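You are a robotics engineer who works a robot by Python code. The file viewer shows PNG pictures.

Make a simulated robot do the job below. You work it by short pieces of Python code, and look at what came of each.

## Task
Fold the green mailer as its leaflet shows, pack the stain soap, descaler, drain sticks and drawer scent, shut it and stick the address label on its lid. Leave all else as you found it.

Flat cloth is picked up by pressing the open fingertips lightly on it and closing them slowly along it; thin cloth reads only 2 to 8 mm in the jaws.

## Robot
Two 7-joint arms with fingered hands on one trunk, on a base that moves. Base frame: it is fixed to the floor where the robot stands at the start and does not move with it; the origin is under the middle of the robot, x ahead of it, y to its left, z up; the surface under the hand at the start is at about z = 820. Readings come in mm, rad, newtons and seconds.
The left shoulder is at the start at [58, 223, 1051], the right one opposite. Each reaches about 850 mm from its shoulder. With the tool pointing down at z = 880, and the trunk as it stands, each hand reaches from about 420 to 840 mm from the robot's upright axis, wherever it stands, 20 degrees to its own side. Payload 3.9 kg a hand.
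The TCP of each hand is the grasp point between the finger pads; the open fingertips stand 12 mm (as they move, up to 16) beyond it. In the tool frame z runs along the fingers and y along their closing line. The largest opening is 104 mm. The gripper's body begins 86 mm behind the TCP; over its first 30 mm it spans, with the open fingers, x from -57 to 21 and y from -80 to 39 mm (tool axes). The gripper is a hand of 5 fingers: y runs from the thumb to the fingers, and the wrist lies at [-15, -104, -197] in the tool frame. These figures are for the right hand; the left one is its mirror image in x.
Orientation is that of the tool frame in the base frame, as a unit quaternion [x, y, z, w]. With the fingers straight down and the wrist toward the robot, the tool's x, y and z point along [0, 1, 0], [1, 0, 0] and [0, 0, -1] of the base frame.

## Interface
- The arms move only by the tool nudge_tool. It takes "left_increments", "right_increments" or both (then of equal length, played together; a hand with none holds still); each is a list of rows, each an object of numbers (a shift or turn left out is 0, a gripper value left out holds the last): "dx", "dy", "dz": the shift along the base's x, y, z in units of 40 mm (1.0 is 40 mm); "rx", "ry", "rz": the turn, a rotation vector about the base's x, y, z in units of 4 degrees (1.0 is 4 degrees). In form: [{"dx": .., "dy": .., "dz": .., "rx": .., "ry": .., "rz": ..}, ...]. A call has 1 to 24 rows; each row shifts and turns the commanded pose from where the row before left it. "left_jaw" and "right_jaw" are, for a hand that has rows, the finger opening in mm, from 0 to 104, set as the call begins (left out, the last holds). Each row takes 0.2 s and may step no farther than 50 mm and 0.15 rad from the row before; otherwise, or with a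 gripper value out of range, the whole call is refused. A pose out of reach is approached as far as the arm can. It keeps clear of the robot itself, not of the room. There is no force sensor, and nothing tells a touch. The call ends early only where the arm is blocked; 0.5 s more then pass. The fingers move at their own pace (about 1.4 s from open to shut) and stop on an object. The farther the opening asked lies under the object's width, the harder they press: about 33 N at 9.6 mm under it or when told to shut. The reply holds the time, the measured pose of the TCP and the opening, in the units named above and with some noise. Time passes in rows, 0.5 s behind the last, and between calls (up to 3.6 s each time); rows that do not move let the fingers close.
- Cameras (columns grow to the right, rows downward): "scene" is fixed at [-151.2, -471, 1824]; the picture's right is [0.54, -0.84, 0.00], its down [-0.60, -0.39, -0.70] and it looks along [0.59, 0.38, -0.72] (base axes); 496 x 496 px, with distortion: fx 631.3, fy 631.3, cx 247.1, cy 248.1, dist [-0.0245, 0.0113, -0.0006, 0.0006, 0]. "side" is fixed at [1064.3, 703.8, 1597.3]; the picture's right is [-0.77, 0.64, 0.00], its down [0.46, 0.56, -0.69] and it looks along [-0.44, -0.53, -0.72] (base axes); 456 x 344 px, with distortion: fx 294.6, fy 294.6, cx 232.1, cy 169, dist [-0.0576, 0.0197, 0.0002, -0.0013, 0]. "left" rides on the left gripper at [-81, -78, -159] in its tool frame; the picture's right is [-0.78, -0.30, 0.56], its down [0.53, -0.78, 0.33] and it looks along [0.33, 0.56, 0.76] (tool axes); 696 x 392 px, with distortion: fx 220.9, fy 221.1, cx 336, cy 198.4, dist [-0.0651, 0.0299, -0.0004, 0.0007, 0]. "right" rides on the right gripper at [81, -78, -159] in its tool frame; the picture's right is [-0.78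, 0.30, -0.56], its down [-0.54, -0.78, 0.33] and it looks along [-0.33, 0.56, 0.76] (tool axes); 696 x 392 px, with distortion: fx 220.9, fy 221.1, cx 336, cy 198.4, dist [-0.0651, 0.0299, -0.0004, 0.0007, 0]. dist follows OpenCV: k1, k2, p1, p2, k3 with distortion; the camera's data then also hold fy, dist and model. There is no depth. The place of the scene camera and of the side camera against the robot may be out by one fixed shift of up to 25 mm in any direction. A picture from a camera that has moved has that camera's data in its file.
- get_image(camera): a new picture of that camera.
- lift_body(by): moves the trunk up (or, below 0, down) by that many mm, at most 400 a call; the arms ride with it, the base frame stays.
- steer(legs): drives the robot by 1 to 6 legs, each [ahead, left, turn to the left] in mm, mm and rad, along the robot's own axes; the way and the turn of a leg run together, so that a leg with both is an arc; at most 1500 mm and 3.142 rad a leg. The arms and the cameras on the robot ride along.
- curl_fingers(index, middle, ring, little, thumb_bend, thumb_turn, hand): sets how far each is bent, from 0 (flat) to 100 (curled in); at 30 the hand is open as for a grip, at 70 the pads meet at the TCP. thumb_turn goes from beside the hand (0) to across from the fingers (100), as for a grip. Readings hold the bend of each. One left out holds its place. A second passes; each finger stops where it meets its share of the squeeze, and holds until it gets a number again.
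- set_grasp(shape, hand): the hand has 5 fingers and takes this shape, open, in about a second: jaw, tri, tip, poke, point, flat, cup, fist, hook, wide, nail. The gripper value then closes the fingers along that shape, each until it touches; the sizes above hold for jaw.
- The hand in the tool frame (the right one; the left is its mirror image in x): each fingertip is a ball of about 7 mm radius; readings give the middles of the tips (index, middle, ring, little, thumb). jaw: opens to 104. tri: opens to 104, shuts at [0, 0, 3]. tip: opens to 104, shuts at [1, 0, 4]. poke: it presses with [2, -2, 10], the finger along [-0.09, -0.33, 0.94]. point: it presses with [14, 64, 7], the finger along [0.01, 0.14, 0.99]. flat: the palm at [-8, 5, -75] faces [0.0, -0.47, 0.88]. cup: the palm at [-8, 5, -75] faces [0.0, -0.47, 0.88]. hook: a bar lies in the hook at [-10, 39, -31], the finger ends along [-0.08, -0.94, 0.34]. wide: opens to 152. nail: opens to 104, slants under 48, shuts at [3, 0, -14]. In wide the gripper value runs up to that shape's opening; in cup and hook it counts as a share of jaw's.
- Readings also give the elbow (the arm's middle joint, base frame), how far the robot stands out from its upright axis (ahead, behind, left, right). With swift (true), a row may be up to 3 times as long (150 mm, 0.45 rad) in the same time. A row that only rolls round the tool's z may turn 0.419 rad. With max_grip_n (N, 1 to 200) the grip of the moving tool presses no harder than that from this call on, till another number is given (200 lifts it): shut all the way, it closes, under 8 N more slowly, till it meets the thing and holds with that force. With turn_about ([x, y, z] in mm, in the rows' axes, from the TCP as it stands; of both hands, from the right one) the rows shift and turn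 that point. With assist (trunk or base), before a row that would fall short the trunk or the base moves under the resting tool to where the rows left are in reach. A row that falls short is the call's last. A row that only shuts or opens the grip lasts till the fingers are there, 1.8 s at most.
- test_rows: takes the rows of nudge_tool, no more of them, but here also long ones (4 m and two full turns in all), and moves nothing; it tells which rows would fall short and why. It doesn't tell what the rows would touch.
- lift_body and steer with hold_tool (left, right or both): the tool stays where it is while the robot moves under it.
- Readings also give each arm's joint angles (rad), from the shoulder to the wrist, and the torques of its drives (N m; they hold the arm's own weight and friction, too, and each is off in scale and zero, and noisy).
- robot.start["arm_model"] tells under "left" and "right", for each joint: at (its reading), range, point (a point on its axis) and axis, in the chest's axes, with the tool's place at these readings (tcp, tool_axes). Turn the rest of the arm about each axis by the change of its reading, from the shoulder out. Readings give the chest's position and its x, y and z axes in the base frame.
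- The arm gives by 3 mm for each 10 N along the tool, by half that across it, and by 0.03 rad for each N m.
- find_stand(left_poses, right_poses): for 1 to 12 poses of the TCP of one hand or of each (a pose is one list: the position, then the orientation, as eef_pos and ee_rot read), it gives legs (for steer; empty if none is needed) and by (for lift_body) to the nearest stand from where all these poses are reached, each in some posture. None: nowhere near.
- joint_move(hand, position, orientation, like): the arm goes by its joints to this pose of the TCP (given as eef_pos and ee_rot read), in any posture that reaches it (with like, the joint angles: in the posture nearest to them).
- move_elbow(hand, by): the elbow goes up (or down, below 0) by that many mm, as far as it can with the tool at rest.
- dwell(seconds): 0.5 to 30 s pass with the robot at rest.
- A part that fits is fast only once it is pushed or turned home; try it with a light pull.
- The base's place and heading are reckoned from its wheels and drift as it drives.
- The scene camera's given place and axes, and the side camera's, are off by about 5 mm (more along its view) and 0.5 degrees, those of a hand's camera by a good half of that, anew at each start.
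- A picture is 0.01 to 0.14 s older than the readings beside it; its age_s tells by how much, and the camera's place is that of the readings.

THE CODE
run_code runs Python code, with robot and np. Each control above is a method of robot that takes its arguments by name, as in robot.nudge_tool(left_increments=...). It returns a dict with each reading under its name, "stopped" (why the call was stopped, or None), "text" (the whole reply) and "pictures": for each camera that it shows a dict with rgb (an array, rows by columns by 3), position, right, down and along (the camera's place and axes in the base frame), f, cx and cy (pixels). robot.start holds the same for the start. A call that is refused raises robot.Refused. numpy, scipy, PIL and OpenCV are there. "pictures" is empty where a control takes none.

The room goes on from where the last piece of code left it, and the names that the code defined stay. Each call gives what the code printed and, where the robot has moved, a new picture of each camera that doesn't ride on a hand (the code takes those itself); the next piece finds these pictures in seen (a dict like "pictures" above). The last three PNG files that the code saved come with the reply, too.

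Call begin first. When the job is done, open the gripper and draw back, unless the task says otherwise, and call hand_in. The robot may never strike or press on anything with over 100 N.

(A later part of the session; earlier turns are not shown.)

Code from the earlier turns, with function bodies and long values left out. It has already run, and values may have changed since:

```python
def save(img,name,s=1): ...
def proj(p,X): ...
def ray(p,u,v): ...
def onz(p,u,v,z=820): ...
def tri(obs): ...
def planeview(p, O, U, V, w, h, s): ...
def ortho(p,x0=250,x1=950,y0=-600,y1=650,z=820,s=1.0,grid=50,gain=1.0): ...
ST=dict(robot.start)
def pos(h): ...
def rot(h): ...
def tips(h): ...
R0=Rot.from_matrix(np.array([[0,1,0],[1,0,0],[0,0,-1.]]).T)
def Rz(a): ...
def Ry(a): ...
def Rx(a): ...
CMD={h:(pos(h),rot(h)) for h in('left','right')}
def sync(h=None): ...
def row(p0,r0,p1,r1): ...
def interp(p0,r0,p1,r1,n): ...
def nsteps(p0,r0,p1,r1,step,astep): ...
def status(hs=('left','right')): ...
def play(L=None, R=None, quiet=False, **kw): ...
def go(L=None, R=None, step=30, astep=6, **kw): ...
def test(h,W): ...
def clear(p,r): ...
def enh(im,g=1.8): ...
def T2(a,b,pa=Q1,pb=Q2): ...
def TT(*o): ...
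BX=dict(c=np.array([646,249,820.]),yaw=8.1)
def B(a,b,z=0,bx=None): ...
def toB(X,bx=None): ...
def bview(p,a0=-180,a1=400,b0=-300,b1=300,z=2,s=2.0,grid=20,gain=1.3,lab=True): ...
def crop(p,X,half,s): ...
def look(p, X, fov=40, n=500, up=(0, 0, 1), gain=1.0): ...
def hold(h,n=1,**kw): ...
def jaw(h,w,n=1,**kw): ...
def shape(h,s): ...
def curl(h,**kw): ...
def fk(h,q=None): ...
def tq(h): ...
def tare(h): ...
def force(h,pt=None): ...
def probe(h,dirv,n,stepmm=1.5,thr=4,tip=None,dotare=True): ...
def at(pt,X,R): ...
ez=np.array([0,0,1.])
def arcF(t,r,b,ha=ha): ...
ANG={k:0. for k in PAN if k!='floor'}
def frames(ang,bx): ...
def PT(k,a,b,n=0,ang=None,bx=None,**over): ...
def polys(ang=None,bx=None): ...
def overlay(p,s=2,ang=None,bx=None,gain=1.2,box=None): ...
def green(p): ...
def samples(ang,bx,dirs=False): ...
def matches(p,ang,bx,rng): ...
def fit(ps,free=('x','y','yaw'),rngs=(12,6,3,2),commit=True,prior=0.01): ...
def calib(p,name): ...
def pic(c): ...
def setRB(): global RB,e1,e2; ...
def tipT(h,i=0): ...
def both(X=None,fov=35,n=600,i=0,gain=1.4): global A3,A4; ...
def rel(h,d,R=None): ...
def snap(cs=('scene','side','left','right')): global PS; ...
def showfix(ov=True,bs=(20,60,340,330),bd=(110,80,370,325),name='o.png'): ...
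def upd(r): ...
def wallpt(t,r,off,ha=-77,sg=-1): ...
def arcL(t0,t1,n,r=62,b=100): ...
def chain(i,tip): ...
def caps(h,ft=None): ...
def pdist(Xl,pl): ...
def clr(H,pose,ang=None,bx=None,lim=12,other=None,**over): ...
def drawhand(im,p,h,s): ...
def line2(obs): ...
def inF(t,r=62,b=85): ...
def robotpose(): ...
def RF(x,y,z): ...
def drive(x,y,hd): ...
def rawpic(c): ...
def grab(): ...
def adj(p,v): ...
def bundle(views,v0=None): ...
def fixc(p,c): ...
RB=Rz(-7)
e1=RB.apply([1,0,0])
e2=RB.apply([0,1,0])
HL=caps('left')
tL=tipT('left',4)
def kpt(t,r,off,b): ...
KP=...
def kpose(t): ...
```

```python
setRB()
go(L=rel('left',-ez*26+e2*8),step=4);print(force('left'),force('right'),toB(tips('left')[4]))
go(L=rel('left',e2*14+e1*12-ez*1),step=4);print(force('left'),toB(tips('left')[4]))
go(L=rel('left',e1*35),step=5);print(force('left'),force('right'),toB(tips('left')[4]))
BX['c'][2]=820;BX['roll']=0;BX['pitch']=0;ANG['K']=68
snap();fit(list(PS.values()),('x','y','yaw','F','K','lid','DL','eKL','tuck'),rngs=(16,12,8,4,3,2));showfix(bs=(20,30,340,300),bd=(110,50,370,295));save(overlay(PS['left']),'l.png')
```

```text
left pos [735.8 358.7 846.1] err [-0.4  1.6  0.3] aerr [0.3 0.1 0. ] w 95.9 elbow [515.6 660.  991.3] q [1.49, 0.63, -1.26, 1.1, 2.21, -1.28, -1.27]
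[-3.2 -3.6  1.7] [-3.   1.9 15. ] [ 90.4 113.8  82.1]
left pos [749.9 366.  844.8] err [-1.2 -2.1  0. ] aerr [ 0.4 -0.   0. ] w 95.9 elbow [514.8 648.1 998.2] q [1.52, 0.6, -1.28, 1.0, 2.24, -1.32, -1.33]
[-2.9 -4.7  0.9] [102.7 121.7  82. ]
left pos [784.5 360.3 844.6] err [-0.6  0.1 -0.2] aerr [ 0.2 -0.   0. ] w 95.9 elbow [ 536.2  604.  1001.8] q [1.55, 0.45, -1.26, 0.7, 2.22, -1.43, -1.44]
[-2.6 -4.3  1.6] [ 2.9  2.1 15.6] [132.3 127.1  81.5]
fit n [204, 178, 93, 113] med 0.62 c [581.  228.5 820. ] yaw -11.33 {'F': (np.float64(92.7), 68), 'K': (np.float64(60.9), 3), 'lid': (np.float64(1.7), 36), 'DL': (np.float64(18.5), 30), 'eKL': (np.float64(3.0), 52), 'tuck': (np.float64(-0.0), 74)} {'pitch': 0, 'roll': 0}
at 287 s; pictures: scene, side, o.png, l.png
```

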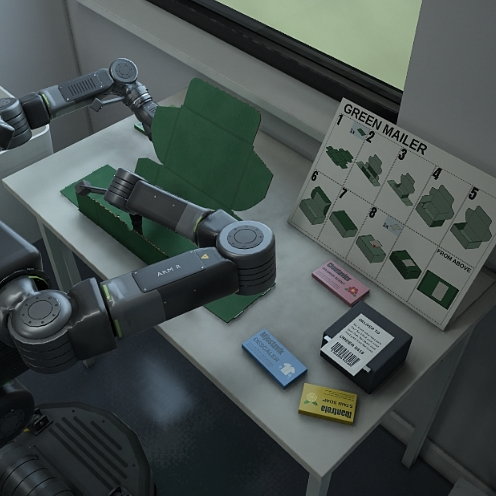

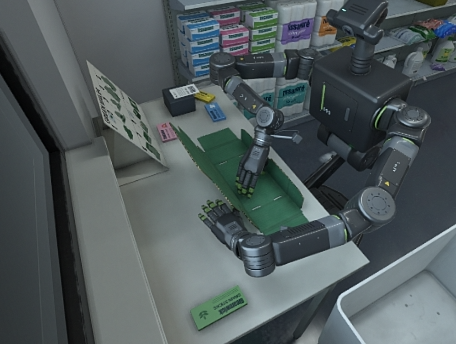

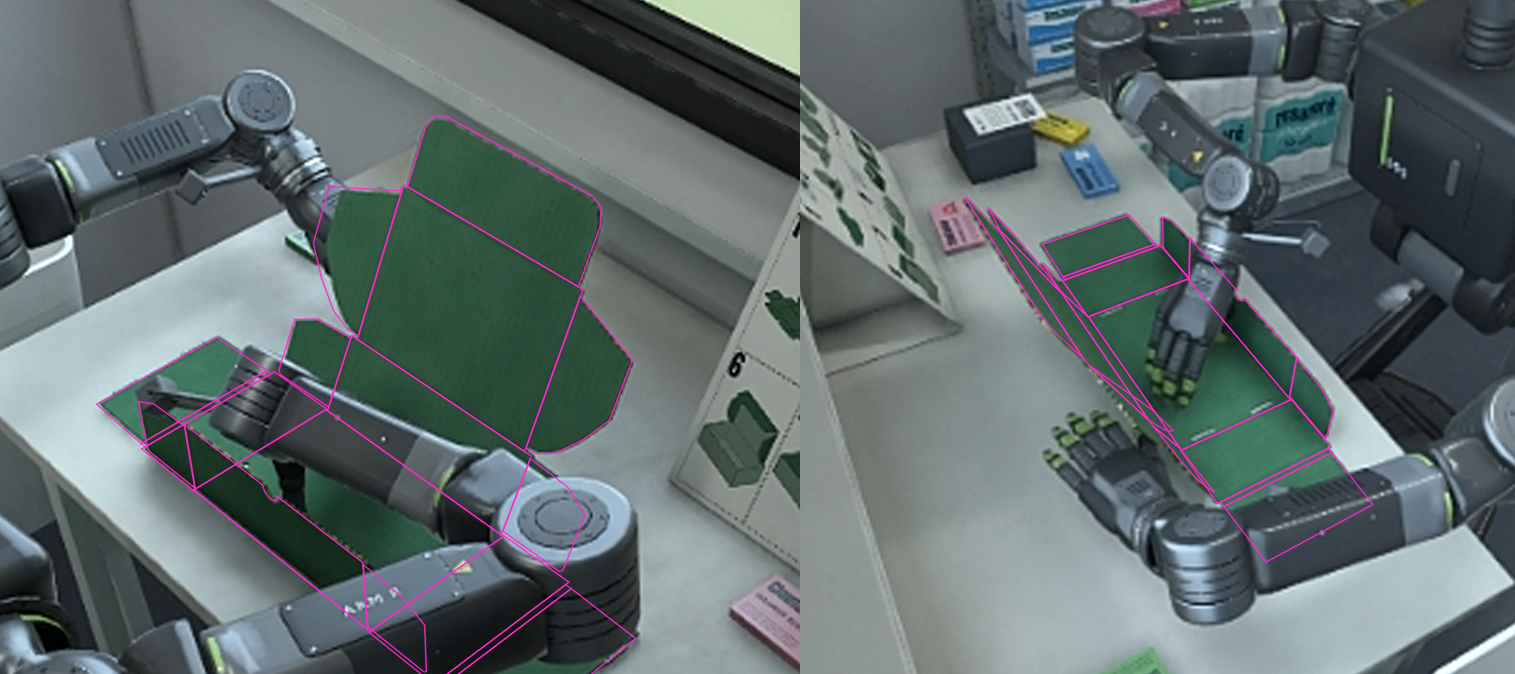

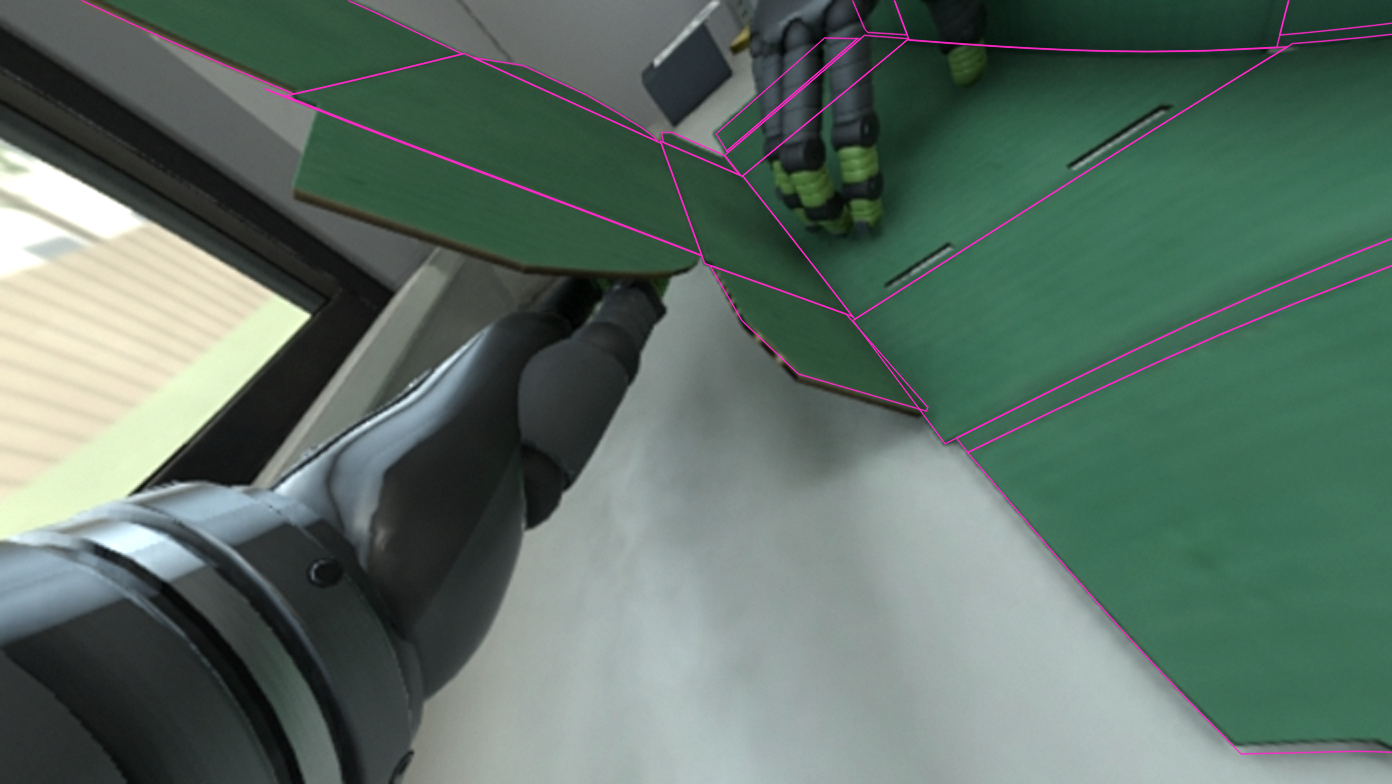

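```python
ANG.update(DL=2,eKL=2);setRB()
go(L=rel('left',e1*10-ez*2),R=rel('right',ez*16),step=5,quiet=True)
jaw('right',66);HR=caps('right');RR=RB*Rz(12)*R0
print(clr(HR,(B(-22,35,13),RR),K=118,lid=6,lim=15))
go(R=(B(-22,35,22),RR),step=10,quiet=True);tare('right');go(R=(B(-22,35,5),RR),step=5);print(force('right'))
snap();fit(list(PS.values()),('x','y','yaw','F','K','lid','tuck'),rngs=(12,8,4,3,2));setRB()
HL=caps('left');tL=tipT('left',4)
KP=[(50,118,72,-90,-27),(60,118,72,-90,-27),(75,118,72,-90,-22),(90,118,72,-90,-15),(105,118,72,-88,-12),(125,118,72,-86,-10)]
for q in KP: print(q[0],clr(HL,kpose(q[0]),K=q[0],lid=0,DL=0,lim=10,other=(HR,CMD['right'])))
print(test('left',[kpose(q[0]) for q in KP])['text'])
```

```text
{'floor': (-1, 'mi2'), 'F': (-10, 'th0'), 'K': (3, 'ri0'), 'lid': (-3, 'palm2'), 'tuck': (8, 'wrist'), 'table': (2, 'mi2')}
right pos [565.5 266.1 834. ] err [-0.8 -1.   9. ] aerr [ 0.1 -0.2 -0.3] w 64.3 elbow [ 461.2  -51.6 1065.9] q [1.78, 0.33, -1.68, 2.11, 0.9, -1.52, 1.68]
[-1.8 -1.8 19.7]
fit n [226, 162, 103, 118] med 0.46 c [577.  229.7 820. ] yaw -11.56 {'F': (np.float64(89.2), 70), 'K': (np.float64(60.3), 0), 'lid': (np.float64(-2.8), 17), 'tuck': (np.float64(1.9), 82)} {'pitch': 0, 'roll': 0}
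50 {'lid': (0, 'th2'), 'DL': (4, 'th0')}
60 {'lid': (0, 'th2'), 'DL': (6, 'th0')}
75 {'lid': (0, 'th2'), 'DL': (7, 'th0')}
90 {'lid': (0, 'th2'), 'DL': (9, 'th0')}
105 {'lid': (0, 'th2')}
125 {'lid': (0, 'th2'), 'hand': (10, 'th2', 'palm0')}
every row is in reach
left fingertips at the last pose, as now bent (base frame): [[631.0, 251.0, 908.0], [651.0, 237.0, 903.0], [673.0, 243.0, 907.0], [699.0, 264.0, 915.0], [608.0, 297.0, 923.0]]
at 294 s; pictures: scene, side
```

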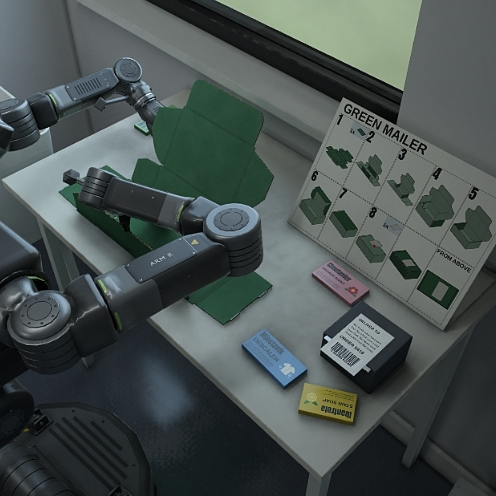

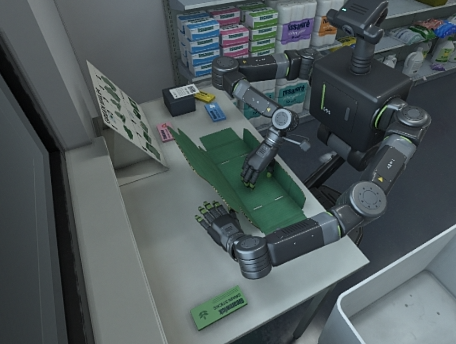

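```python
go(L=kpose(52),step=8,quiet=True);tare('left')
for t0,t1 in[(52,80),(80,100),(100,112),(112,119)]:
    play(L=[kpose(t) for t in np.linspace(t0,t1,7)[1:]],quiet=True);F=force('left',tips('left')[4]);print(t1,toB(tips('left')[4]),RB.inv().apply(F))
    if np.linalg.norm(F)>10: break
ANG.update(K=t1-3,lid=4)
snap();fit(list(PS.values()),('x','y','yaw','F','K','lid','tuck'),rngs=(12,8,4,3,2));save(overlay(PS['left']),'l0.png')
play(L=[kpose(t) for t in np.linspace(t1,75,9)[1:]])
ANG.update(K=90,lid=0)
snap();fit(list(PS.values()),('x','y','yaw','F','K','lid','tuck'),rngs=(12,8,4,3,2));showfix(bs=(20,30,340,300),bd=(110,50,370,295));save(overlay(PS['left']),'l.png')
```

```text
80 [107.6  72.5 115.8] [-1.2 -2.1 -1.6]
100 [ 65.2  73.6 118.3] [-2.3 -1.5 -1.9]
112 [ 40.7  72.4 113.3] [-2.3 -2.3 -1.4]
119 [ 30.5  72.1 108. ] [-1.1 -0.2  1.5]
fit n [177, 205, 182, 104] med 0.56 c [577.4 232.5 820. ] yaw -11.57 {'F': (np.float64(89.7), 63), 'K': (np.float64(117.0), 53), 'lid': (np.float64(1.4), 63), 'tuck': (np.float64(6.4), 51)} {'pitch': 0, 'roll': 0}
left pos [752.  306.1 867.4] err [ 0.3  0.5 -0.8] aerr [-0.2 -0.1  0. ] w 95.9 elbow [533.7 613.  998.5] q [1.53, 0.48, -1.25, 0.92, 2.27, -1.31, -1.33]
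fit n [180, 156, 90, 113] med 0.54 c [576.8 230.1 820. ] yaw -11.56 {'F': (np.float64(89.6), 72), 'K': (np.float64(80.4), 22), 'lid': (np.float64(0.3), 12), 'tuck': (np.float64(17.4), 11)} {'pitch': 0, 'roll': 0}
at 305 s; pictures: scene, side, l0.png, o.png, l.png
```

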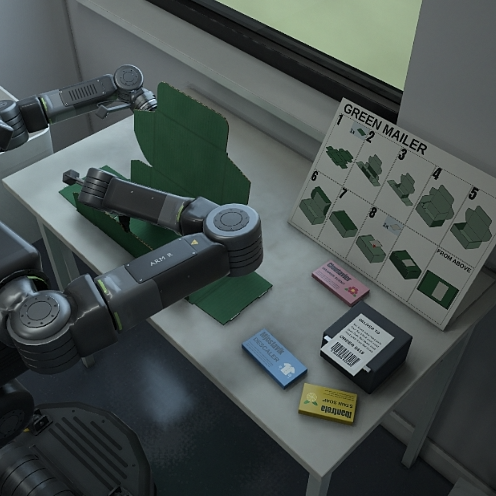

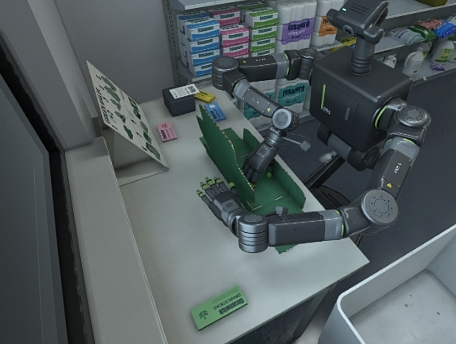

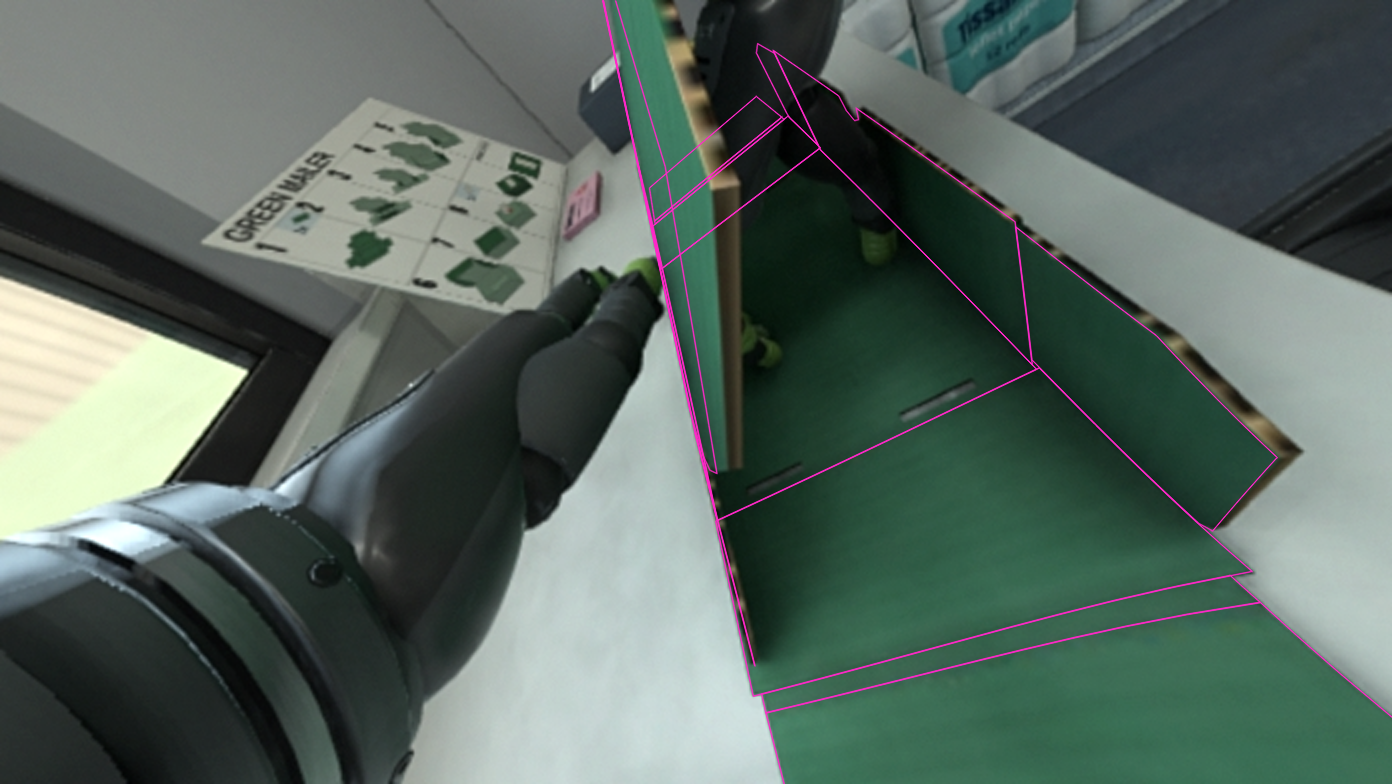

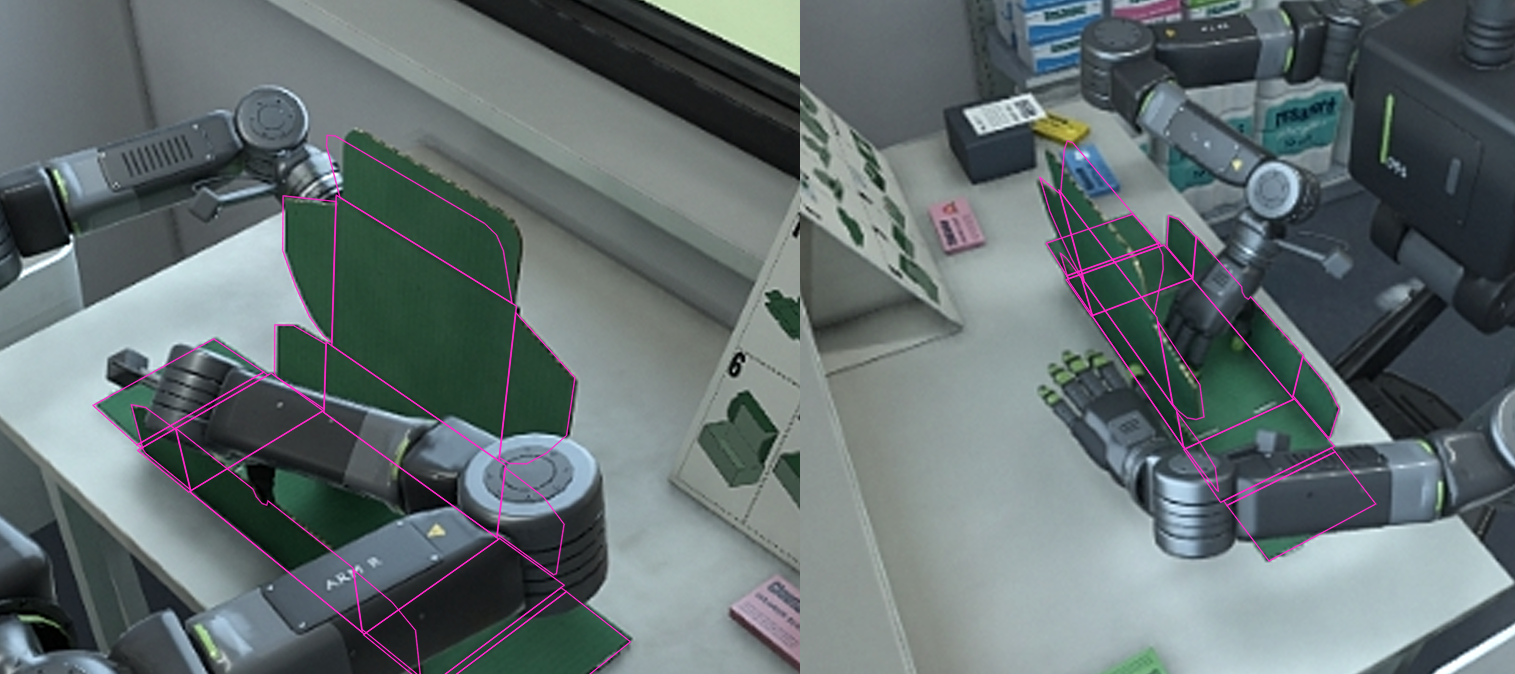

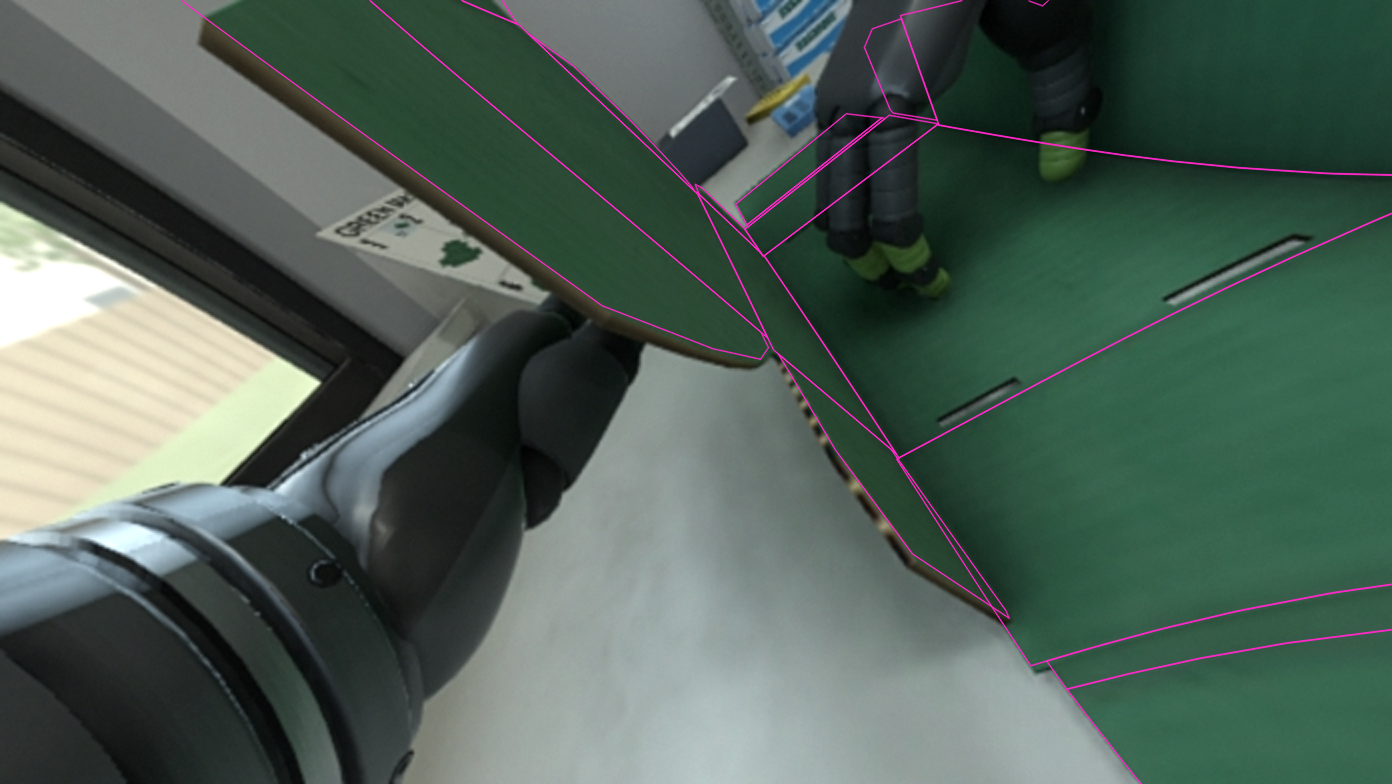

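```python
ANG.update(tuck=1,lid=0.5);setRB()
go(R=rel('right',ez*15+e1*3),step=6,quiet=True);go(R=rel('right',ez*85),step=20,quiet=True)
jaw('right',30);HR=caps('right');RR=RB*Rz(5)*R0
print(clr(HR,(B(-63,40,13),RR),K=131,lid=2,lim=15))
go(R=(B(-63,40,105),RR),step=15,quiet=True);go(R=(B(-63,40,22),RR),step=12);tare('right');go(R=(B(-63,40,6),RR),step=5);print(force('right'),toB(tips('right')))
KP=[(60,110,72,-90,-27),(75,110,72,-90,-22),(90,105,72,-90,-15),(105,100,72,-88,-12),(125,98,72,-86,-8),(136,98,72,-86,-5)]
for q in KP: print(q[0],clr(HL,kpose(q[0]),K=q[0],lid=0,DL=0,eKL=0,lim=10,other=(HR,CMD['right'])))
print(test('left',[kpose(q[0]) for q in KP])['text'])
```

```text
{'floor': (-2, 'mi2'), 'F': (-1, 'th2'), 'lid': (6, 'palm2'), 'tuck': (-9, 'wrist'), 'table': (1, 'mi2')}
right pos [521.2 283.3 840.1] err [-1.9  1.4 -1.9] aerr [0.  0.2 0.1] w 28.7 elbow [ 471.4  -12.4 1078.1] q [1.82, 0.22, -1.69, 2.19, 0.98, -1.69, 1.95]
right pos [522.6 283.7 834. ] err [-0.5  1.8  8. ] aerr [ 0.4 -1.  -0. ] w 28.6 elbow [ 470.9  -14.2 1069.3] q [1.8, 0.22, -1.71, 2.2, 0.93, -1.68, 1.96]
[-1.2 -1.1 19.6] [[-45.   48.6  11.7]
 [-42.7  32.2  11. ]
 [-38.4  16.6  14.2]
 [-35.3   0.7  25.2]
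 [-86.9  40.2  10.7]]
60 {'lid': (0, 'th2'), 'DL': (6, 'th0')}
75 {'lid': (0, 'th2'), 'DL': (7, 'th0')}
90 {'lid': (0, 'th2'), 'DL': (9, 'th0')}
105 {'lid': (0, 'th2')}
125 {'lid': (0, 'th2')}
136 {'K': (9, 'ix2'), 'lid': (0, 'th2')}
every row is in reach
left fingertips at the last pose, as now bent (base frame): [[627.0, 254.0, 876.0], [647.0, 240.0, 871.0], [669.0, 246.0, 875.0], [695.0, 266.0, 886.0], [602.0, 298.0, 895.0]]
at 314 s; pictures: scene, side
```

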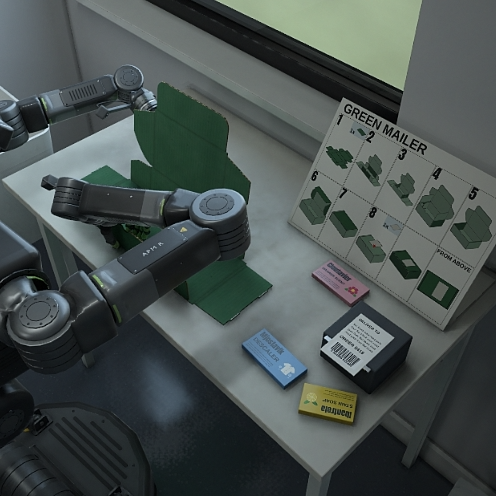

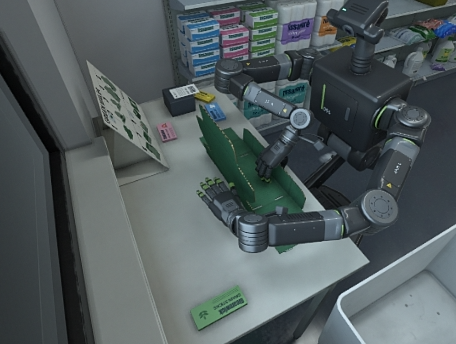

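```python
go(L=kpose(75),step=8,quiet=True);tare('left')
for t0,t1 in[(75,105),(105,120),(120,131)]:
    play(L=[kpose(t) for t in np.linspace(t0,t1,7)[1:]],quiet=True);F=force('left',tips('left')[4]);print(t1,toB(tips('left')[4]),RB.inv().apply(F))
    if np.linalg.norm(F)>10: break
ANG.update(K=t1-3,lid=0)
snap();fit(list(PS.values()),('x','y','yaw','K','lid','tuck'),rngs=(12,8,4,3,2),prior=0.05);save(overlay(PS['left']),'l0.png')
play(L=[kpose(t) for t in np.linspace(t1,75,10)[1:]])
ANG.update(K=88,lid=0,tuck=0)
snap();fit(list(PS.values()),('x','y','yaw','F','K','lid'),rngs=(12,8,4,3,2),prior=0.05);showfix(bs=(20,30,340,300),bd=(110,50,370,295));save(overlay(PS['left']),'l.png')
```

```text
105 [58.5 73.  98. ] [-0.  -1.1  0.1]
120 [35.6 72.2 91.7] [ 0.1 -0.3  0.7]
131 [25.8 72.8 81.5] [3.7 0.3 5.8]
fit n [82, 208, 151, 104] med 0.47 c [578.1 232.1 820. ] yaw -11.46 {'K': (np.float64(130.7), 45), 'lid': (np.float64(-12.1), 9), 'tuck': (np.float64(0.2), 50)} {'pitch': 0, 'roll': 0}
left pos [748.9 308.7 859.3] err [-1.3  2.9 -1.2] aerr [-0.1 -0.  -0.1] w 95.9 elbow [531.4 616.7 994.2] q [1.52, 0.48, -1.25, 0.94, 2.27, -1.3, -1.34]
fit n [140, 134, 225, 118] med 0.55 c [577.1 232.1 820. ] yaw -11.6 {'F': (np.float64(89.1), 36), 'K': (np.float64(92.4), 66), 'lid': (np.float64(4.1), 48)} {'pitch': 0, 'roll': 0}
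at 322 s; pictures: scene, side, l0.png, o.png, l.png
```

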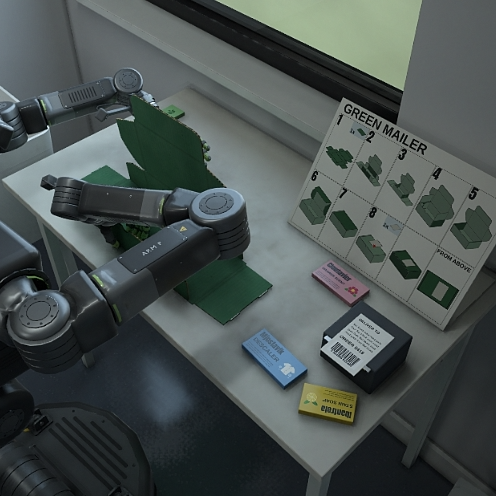

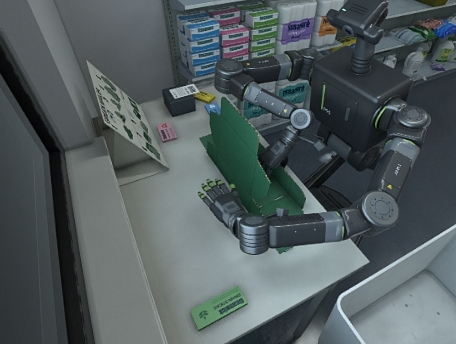

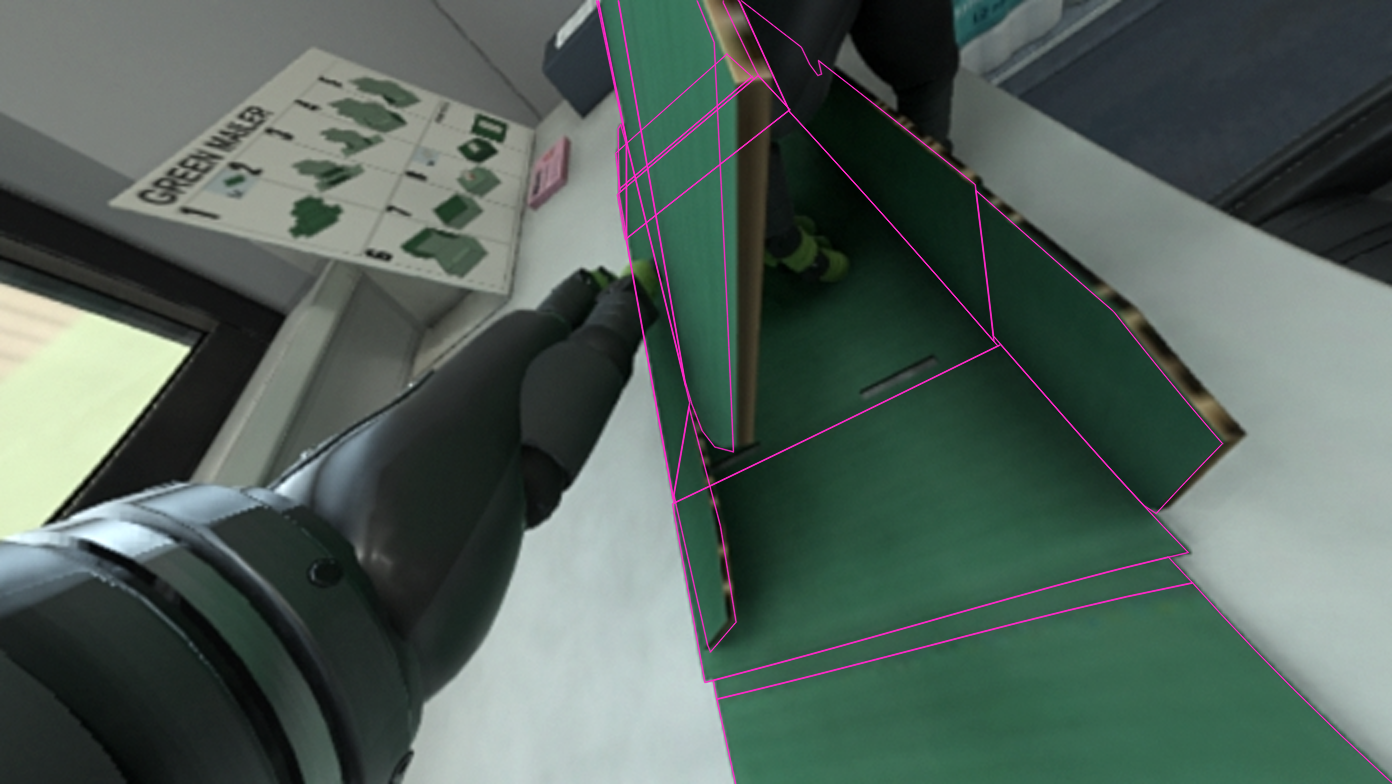

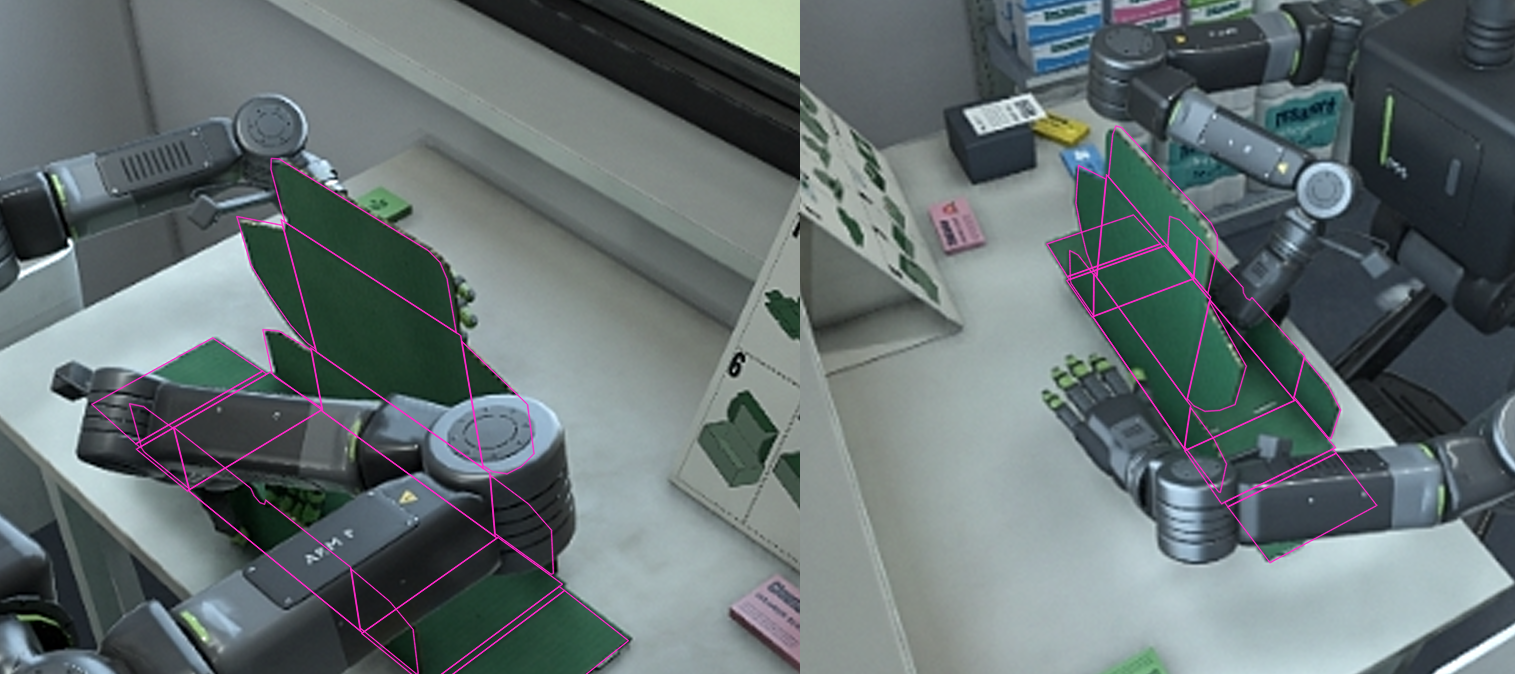

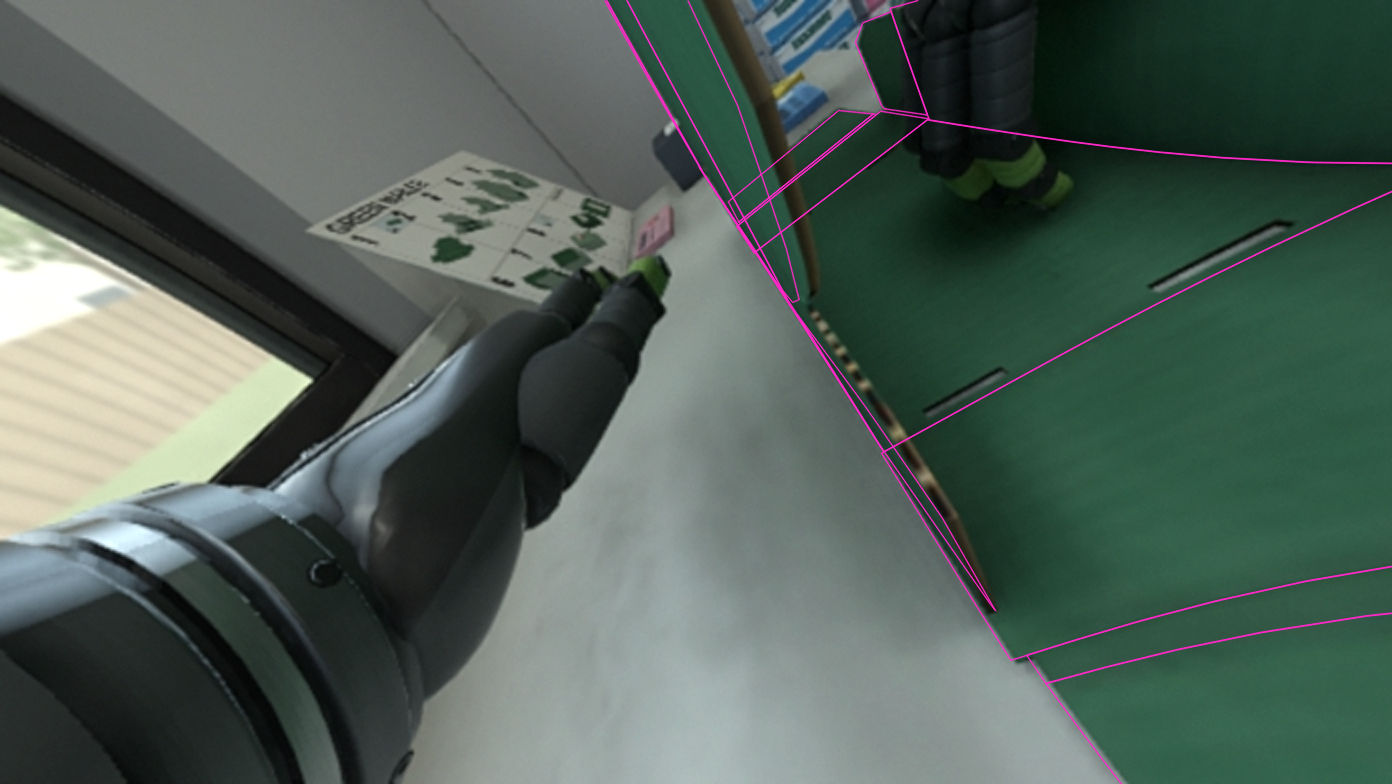

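```python
setRB();ANG.update(K=93,lid=3)
go(L=[rel('left',e1*15+e2*10),rel('left',e1*10+e2*150+ez*15)],step=20,quiet=True)
go(R=rel('right',ez*12),step=6,quiet=True);go(R=rel('right',ez*90),step=20,quiet=True)
jaw('right',85);HR=caps('right');RR=RB*Rz(70)*R0
print(clr(HR,(B(-18,-35,13),RR),lim=20))
go(R=(B(-18,-35,105),RR),step=15,quiet=True);go(R=(B(-18,-35,22),RR),step=12,quiet=True);tare('right');go(R=(B(-18,-35,5),RR),step=5);print(force('right'))
shape('left','point');hold('left',2);HL=caps('left');iL=tipT('left');print(iL)
def earpose(h,fr,ph,r=48,z=58,yaw=None,pitch=8,off=9):
    # fr=-1 front, +1 back
    s=1 if h=='left' else -1;t=np.radians(ph)
    a=fr*(77-r*np.sin(t)+off*np.cos(t));b=s*(118+r*np.cos(t)+off*np.sin(t))
    if yaw is None: yaw=np.interp(ph,[0,140],[65,75]) if fr<0 else np.interp(ph,[0,30,60,90,140],[88,75,50,32,25])
    return at(tipT(h),B(a,b,z),RB*Rz(-s*yaw)*Ry(pitch)*R0)
for fr,k in[(1,'eKL'),(-1,'eFL')]:
    for ph in[-12,15,30,45,60,90,115,135]: print(k,ph,clr(HL,earpose('left',fr,ph),lim=10,other=(HR,CMD['right']),**{k:max(ph,0)}))
    print(test('left',[earpose('left',fr,ph) for ph in[-12,30,60,90,135]])['text'].split('\n')[0])
```

```text
{'floor': (-1, 'mi2'), 'table': (2, 'mi2')}
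right pos [553.  204.  833.9] err [0.5 2.5 8.9] aerr [ 0.6 -0.4  0. ] w 84.9 elbow [ 371.4 -167.2 1025.8] q [1.6, 0.77, -1.5, 2.09, 1.37, -0.95, 0.18]
[ 0.4  1.1 18.2]
[-13.9  62.8   0.1]
eKL -12 {}
eKL 15 {'eKL': (3, 'ix2'), 'DL': (1, 'palm0')}
eKL 30 {'eKL': (3, 'ix2'), 'DL': (-2, 'palm0')}
eKL 45 {'eKL': (2, 'ix1'), 'DL': (-3, 'palm1')}
eKL 60 {'eKL': (2, 'ix1'), 'DL': (5, 'palm2')}
eKL 90 {'eKL': (0, 'ix1')}
eKL 115 {'eKL': (-3, 'ix1')}
eKL 135 {'eKL': (-4, 'ix1')}
every row is in reach
eFL -12 {'eFL': (7, 'ix1')}
eFL 15 {'eFL': (-3, 'ix1')}
eFL 30 {'eFL': (-3, 'ix1')}
eFL 45 {'eFL': (-3, 'ix1')}
eFL 60 {'eFL': (-2, 'ix1')}
eFL 90 {'eFL': (-2, 'ix1')}
eFL 115 {'eFL': (-1, 'ix1')}
eFL 135 {'eFL': (0, 'ix1')}
every row is in reach
at 337 s; pictures: scene, side
```

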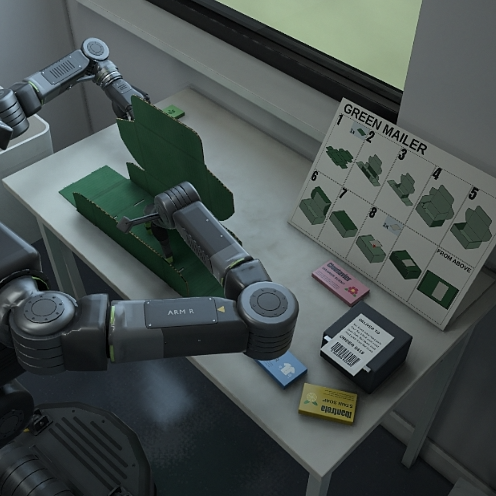

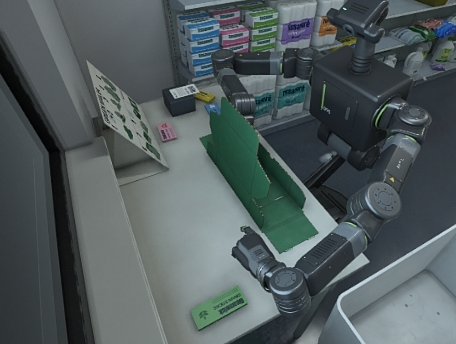

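```python
def ep(h,fr,ph):
    return earpose(h,fr,ph,r=52,z=56,pitch=np.interp(ph,[45,90],[-3,6]) if fr>0 else 6)
for ph in[-12,15,30,45,60,90,135]: print(ph,clr(HL,ep('left',1,ph),lim=8,eKL=max(ph,0)))
p_,r_=ep('left',1,-14)
go(L=[(p_+e2*60+e1*10+ez*20,r_),(p_,r_)],step=15);tare('left')
for t0,t1 in[(-14,45),(45,95),(95,130)]:
    play(L=[ep('left',1,t) for t in np.linspace(t0,t1,11)[1:]],quiet=True);F=force('left',tips('left')[0]);print(t1,toB(tips('left')[0]),RB.inv().apply(F))
    if np.linalg.norm(F)>10: break
ANG['eKL']=t1
snap();save(overlay(PS['left'],gain=1.6),'l0.png');save(overlay(PS['right'],gain=1.6),'r0.png')
```

```text
-12 {}
15 {'eKL': (3, 'ix2')}
30 {'eKL': (3, 'ix2')}
45 {'eKL': (3, 'ix2')}
60 {'eKL': (2, 'ix2')}
90 {'eKL': (0, 'ix1')}
135 {'eKL': (-4, 'ix1')}
left pos [730.5 435.3 871.4] err [-0.5  0.5 -1.4] aerr [ 0.  -0.   0.2] w 0.0 elbow [ 501.2  694.4 1032.6] q [1.65, 0.75, -1.37, 1.2, 2.1, -1.4, -1.18]
45 [ 50.8 168.7  56.3] [2.1 7.7 4. ]
95 [ 26.8 123.8  58.4] [-5.2 14.2  7.2]
at 344 s; pictures: scene, side, l0.png, r0.png
```

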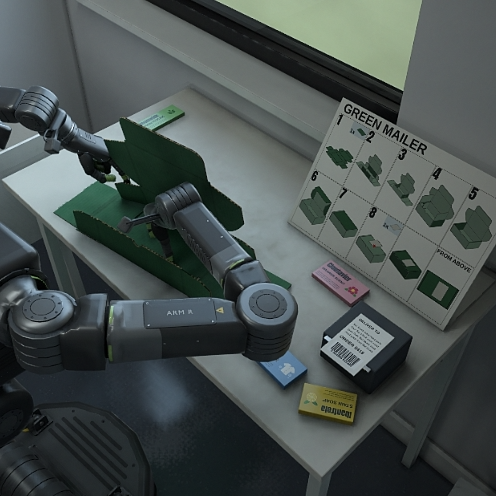

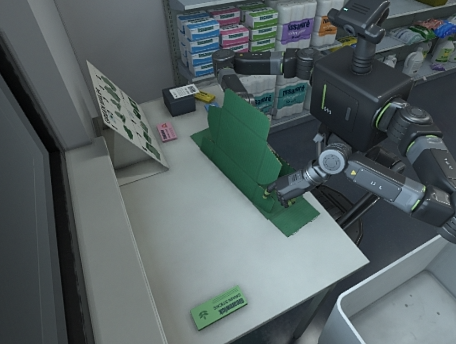

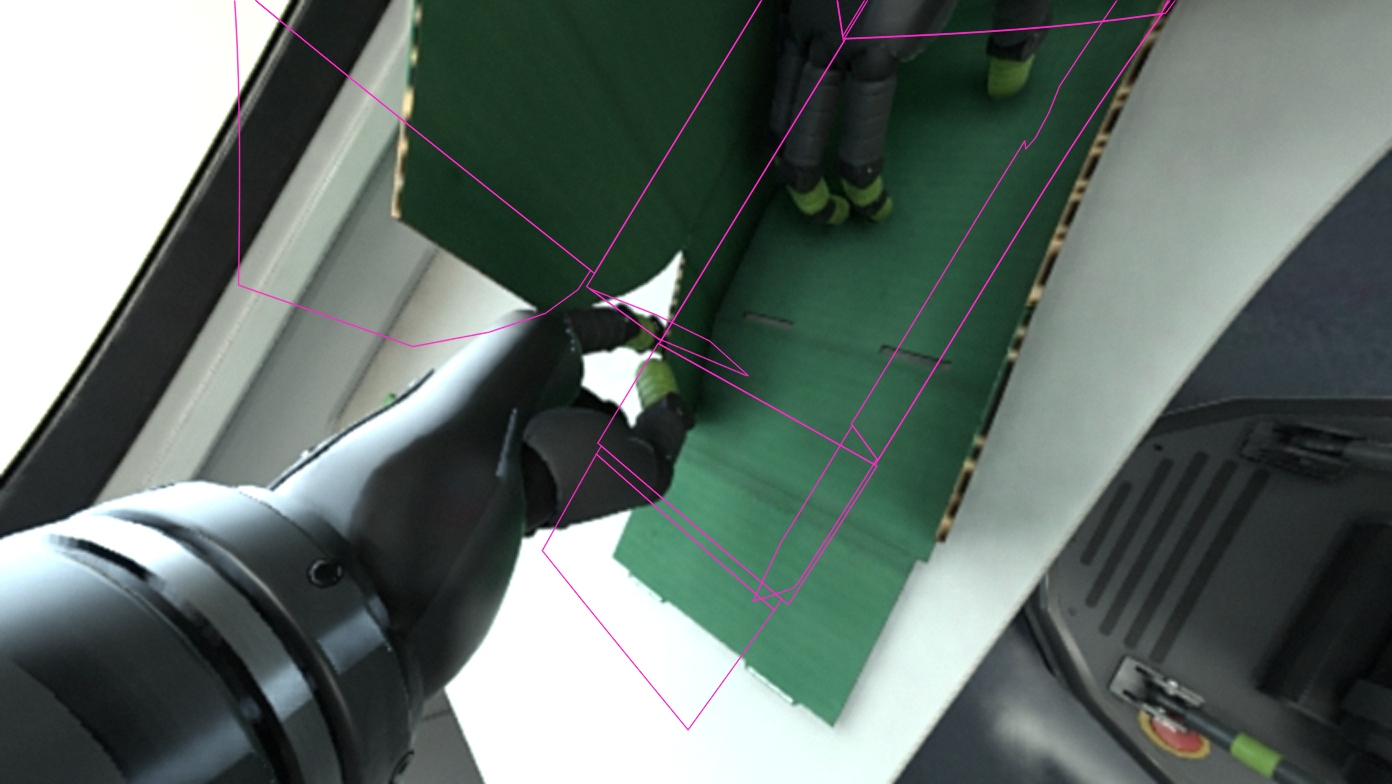

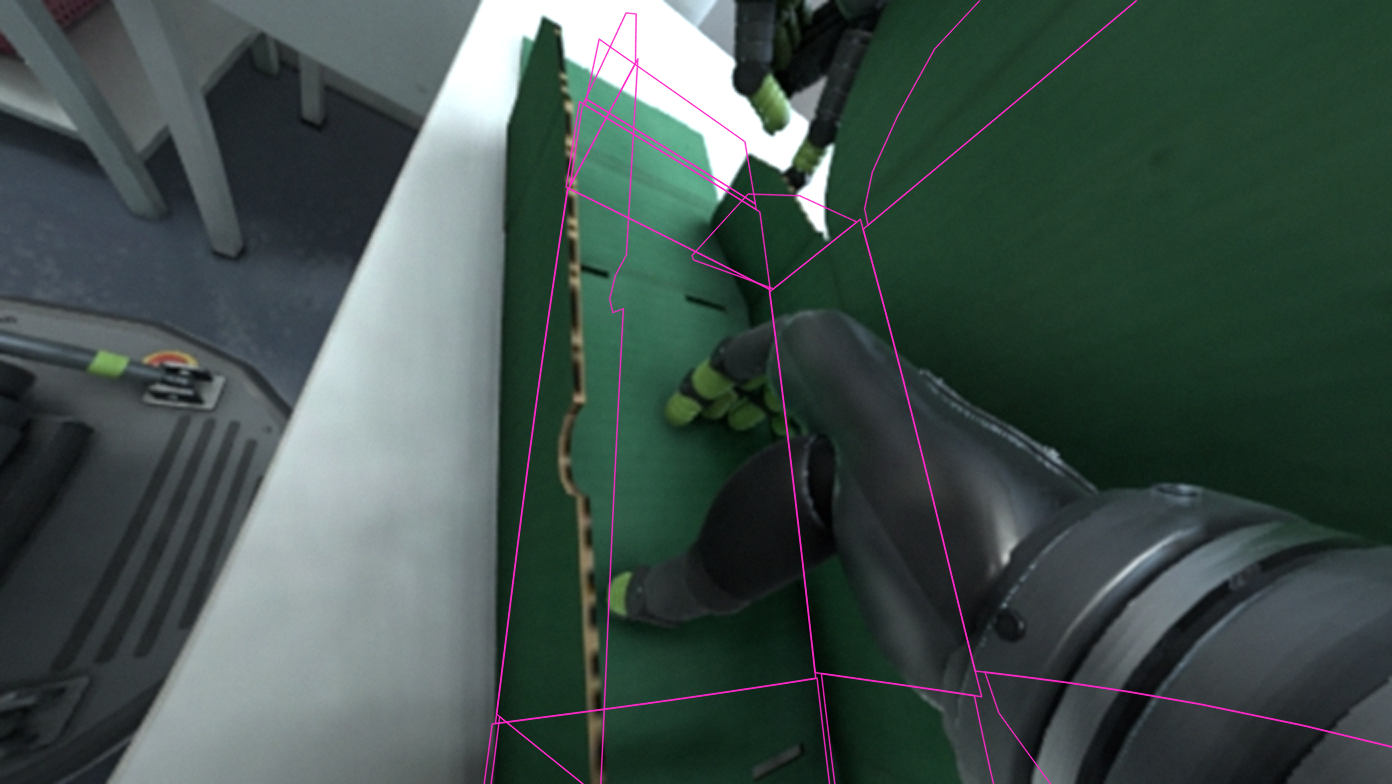

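```python
go(L=rel('left',e2*18+e1*8),step=5,quiet=True);print(force('left'))
go(L=rel('left',e2*50+e1*10+ez*5),step=10,quiet=True);print(force('left'),force('right'))
BX['c']=B(-25,-38,0);BX['yaw']+=6;ANG.update(eKL=20)
snap();fit(list(PS.values()),('x','y','yaw'),rngs=(25,20,12,8,4),prior=0.01)
fit(list(PS.values()),('x','y','yaw','F','K','lid','eKL'),rngs=(12,8,4,3,2),prior=0.05);showfix(bs=(20,60,340,330),bd=(110,50,370,295));save(overlay(PS['left'],gain=1.5),'l.png');save(overlay(PS['right'],gain=1.5),'r.png')
```

```text
[-5.1  2.4  6.9]
[-7.6  3.3  9.2] [ 1.1  0.3 17. ]
fit n [240, 233, 73, 132] med 0.68 c [558.3 194.6 820. ] yaw -3.67 {} {'pitch': 0, 'roll': 0}
fit n [213, 238, 85, 139] med 0.59 c [558.3 195.  820. ] yaw -3.63 {'F': (np.float64(89.8), 77), 'K': (np.float64(96.1), 35), 'lid': (np.float64(-2.3), 2), 'eKL': (np.float64(1.8), 49)} {'pitch': 0, 'roll': 0}
at 348 s; pictures: scene, side, o.png, l.png, r.png
```

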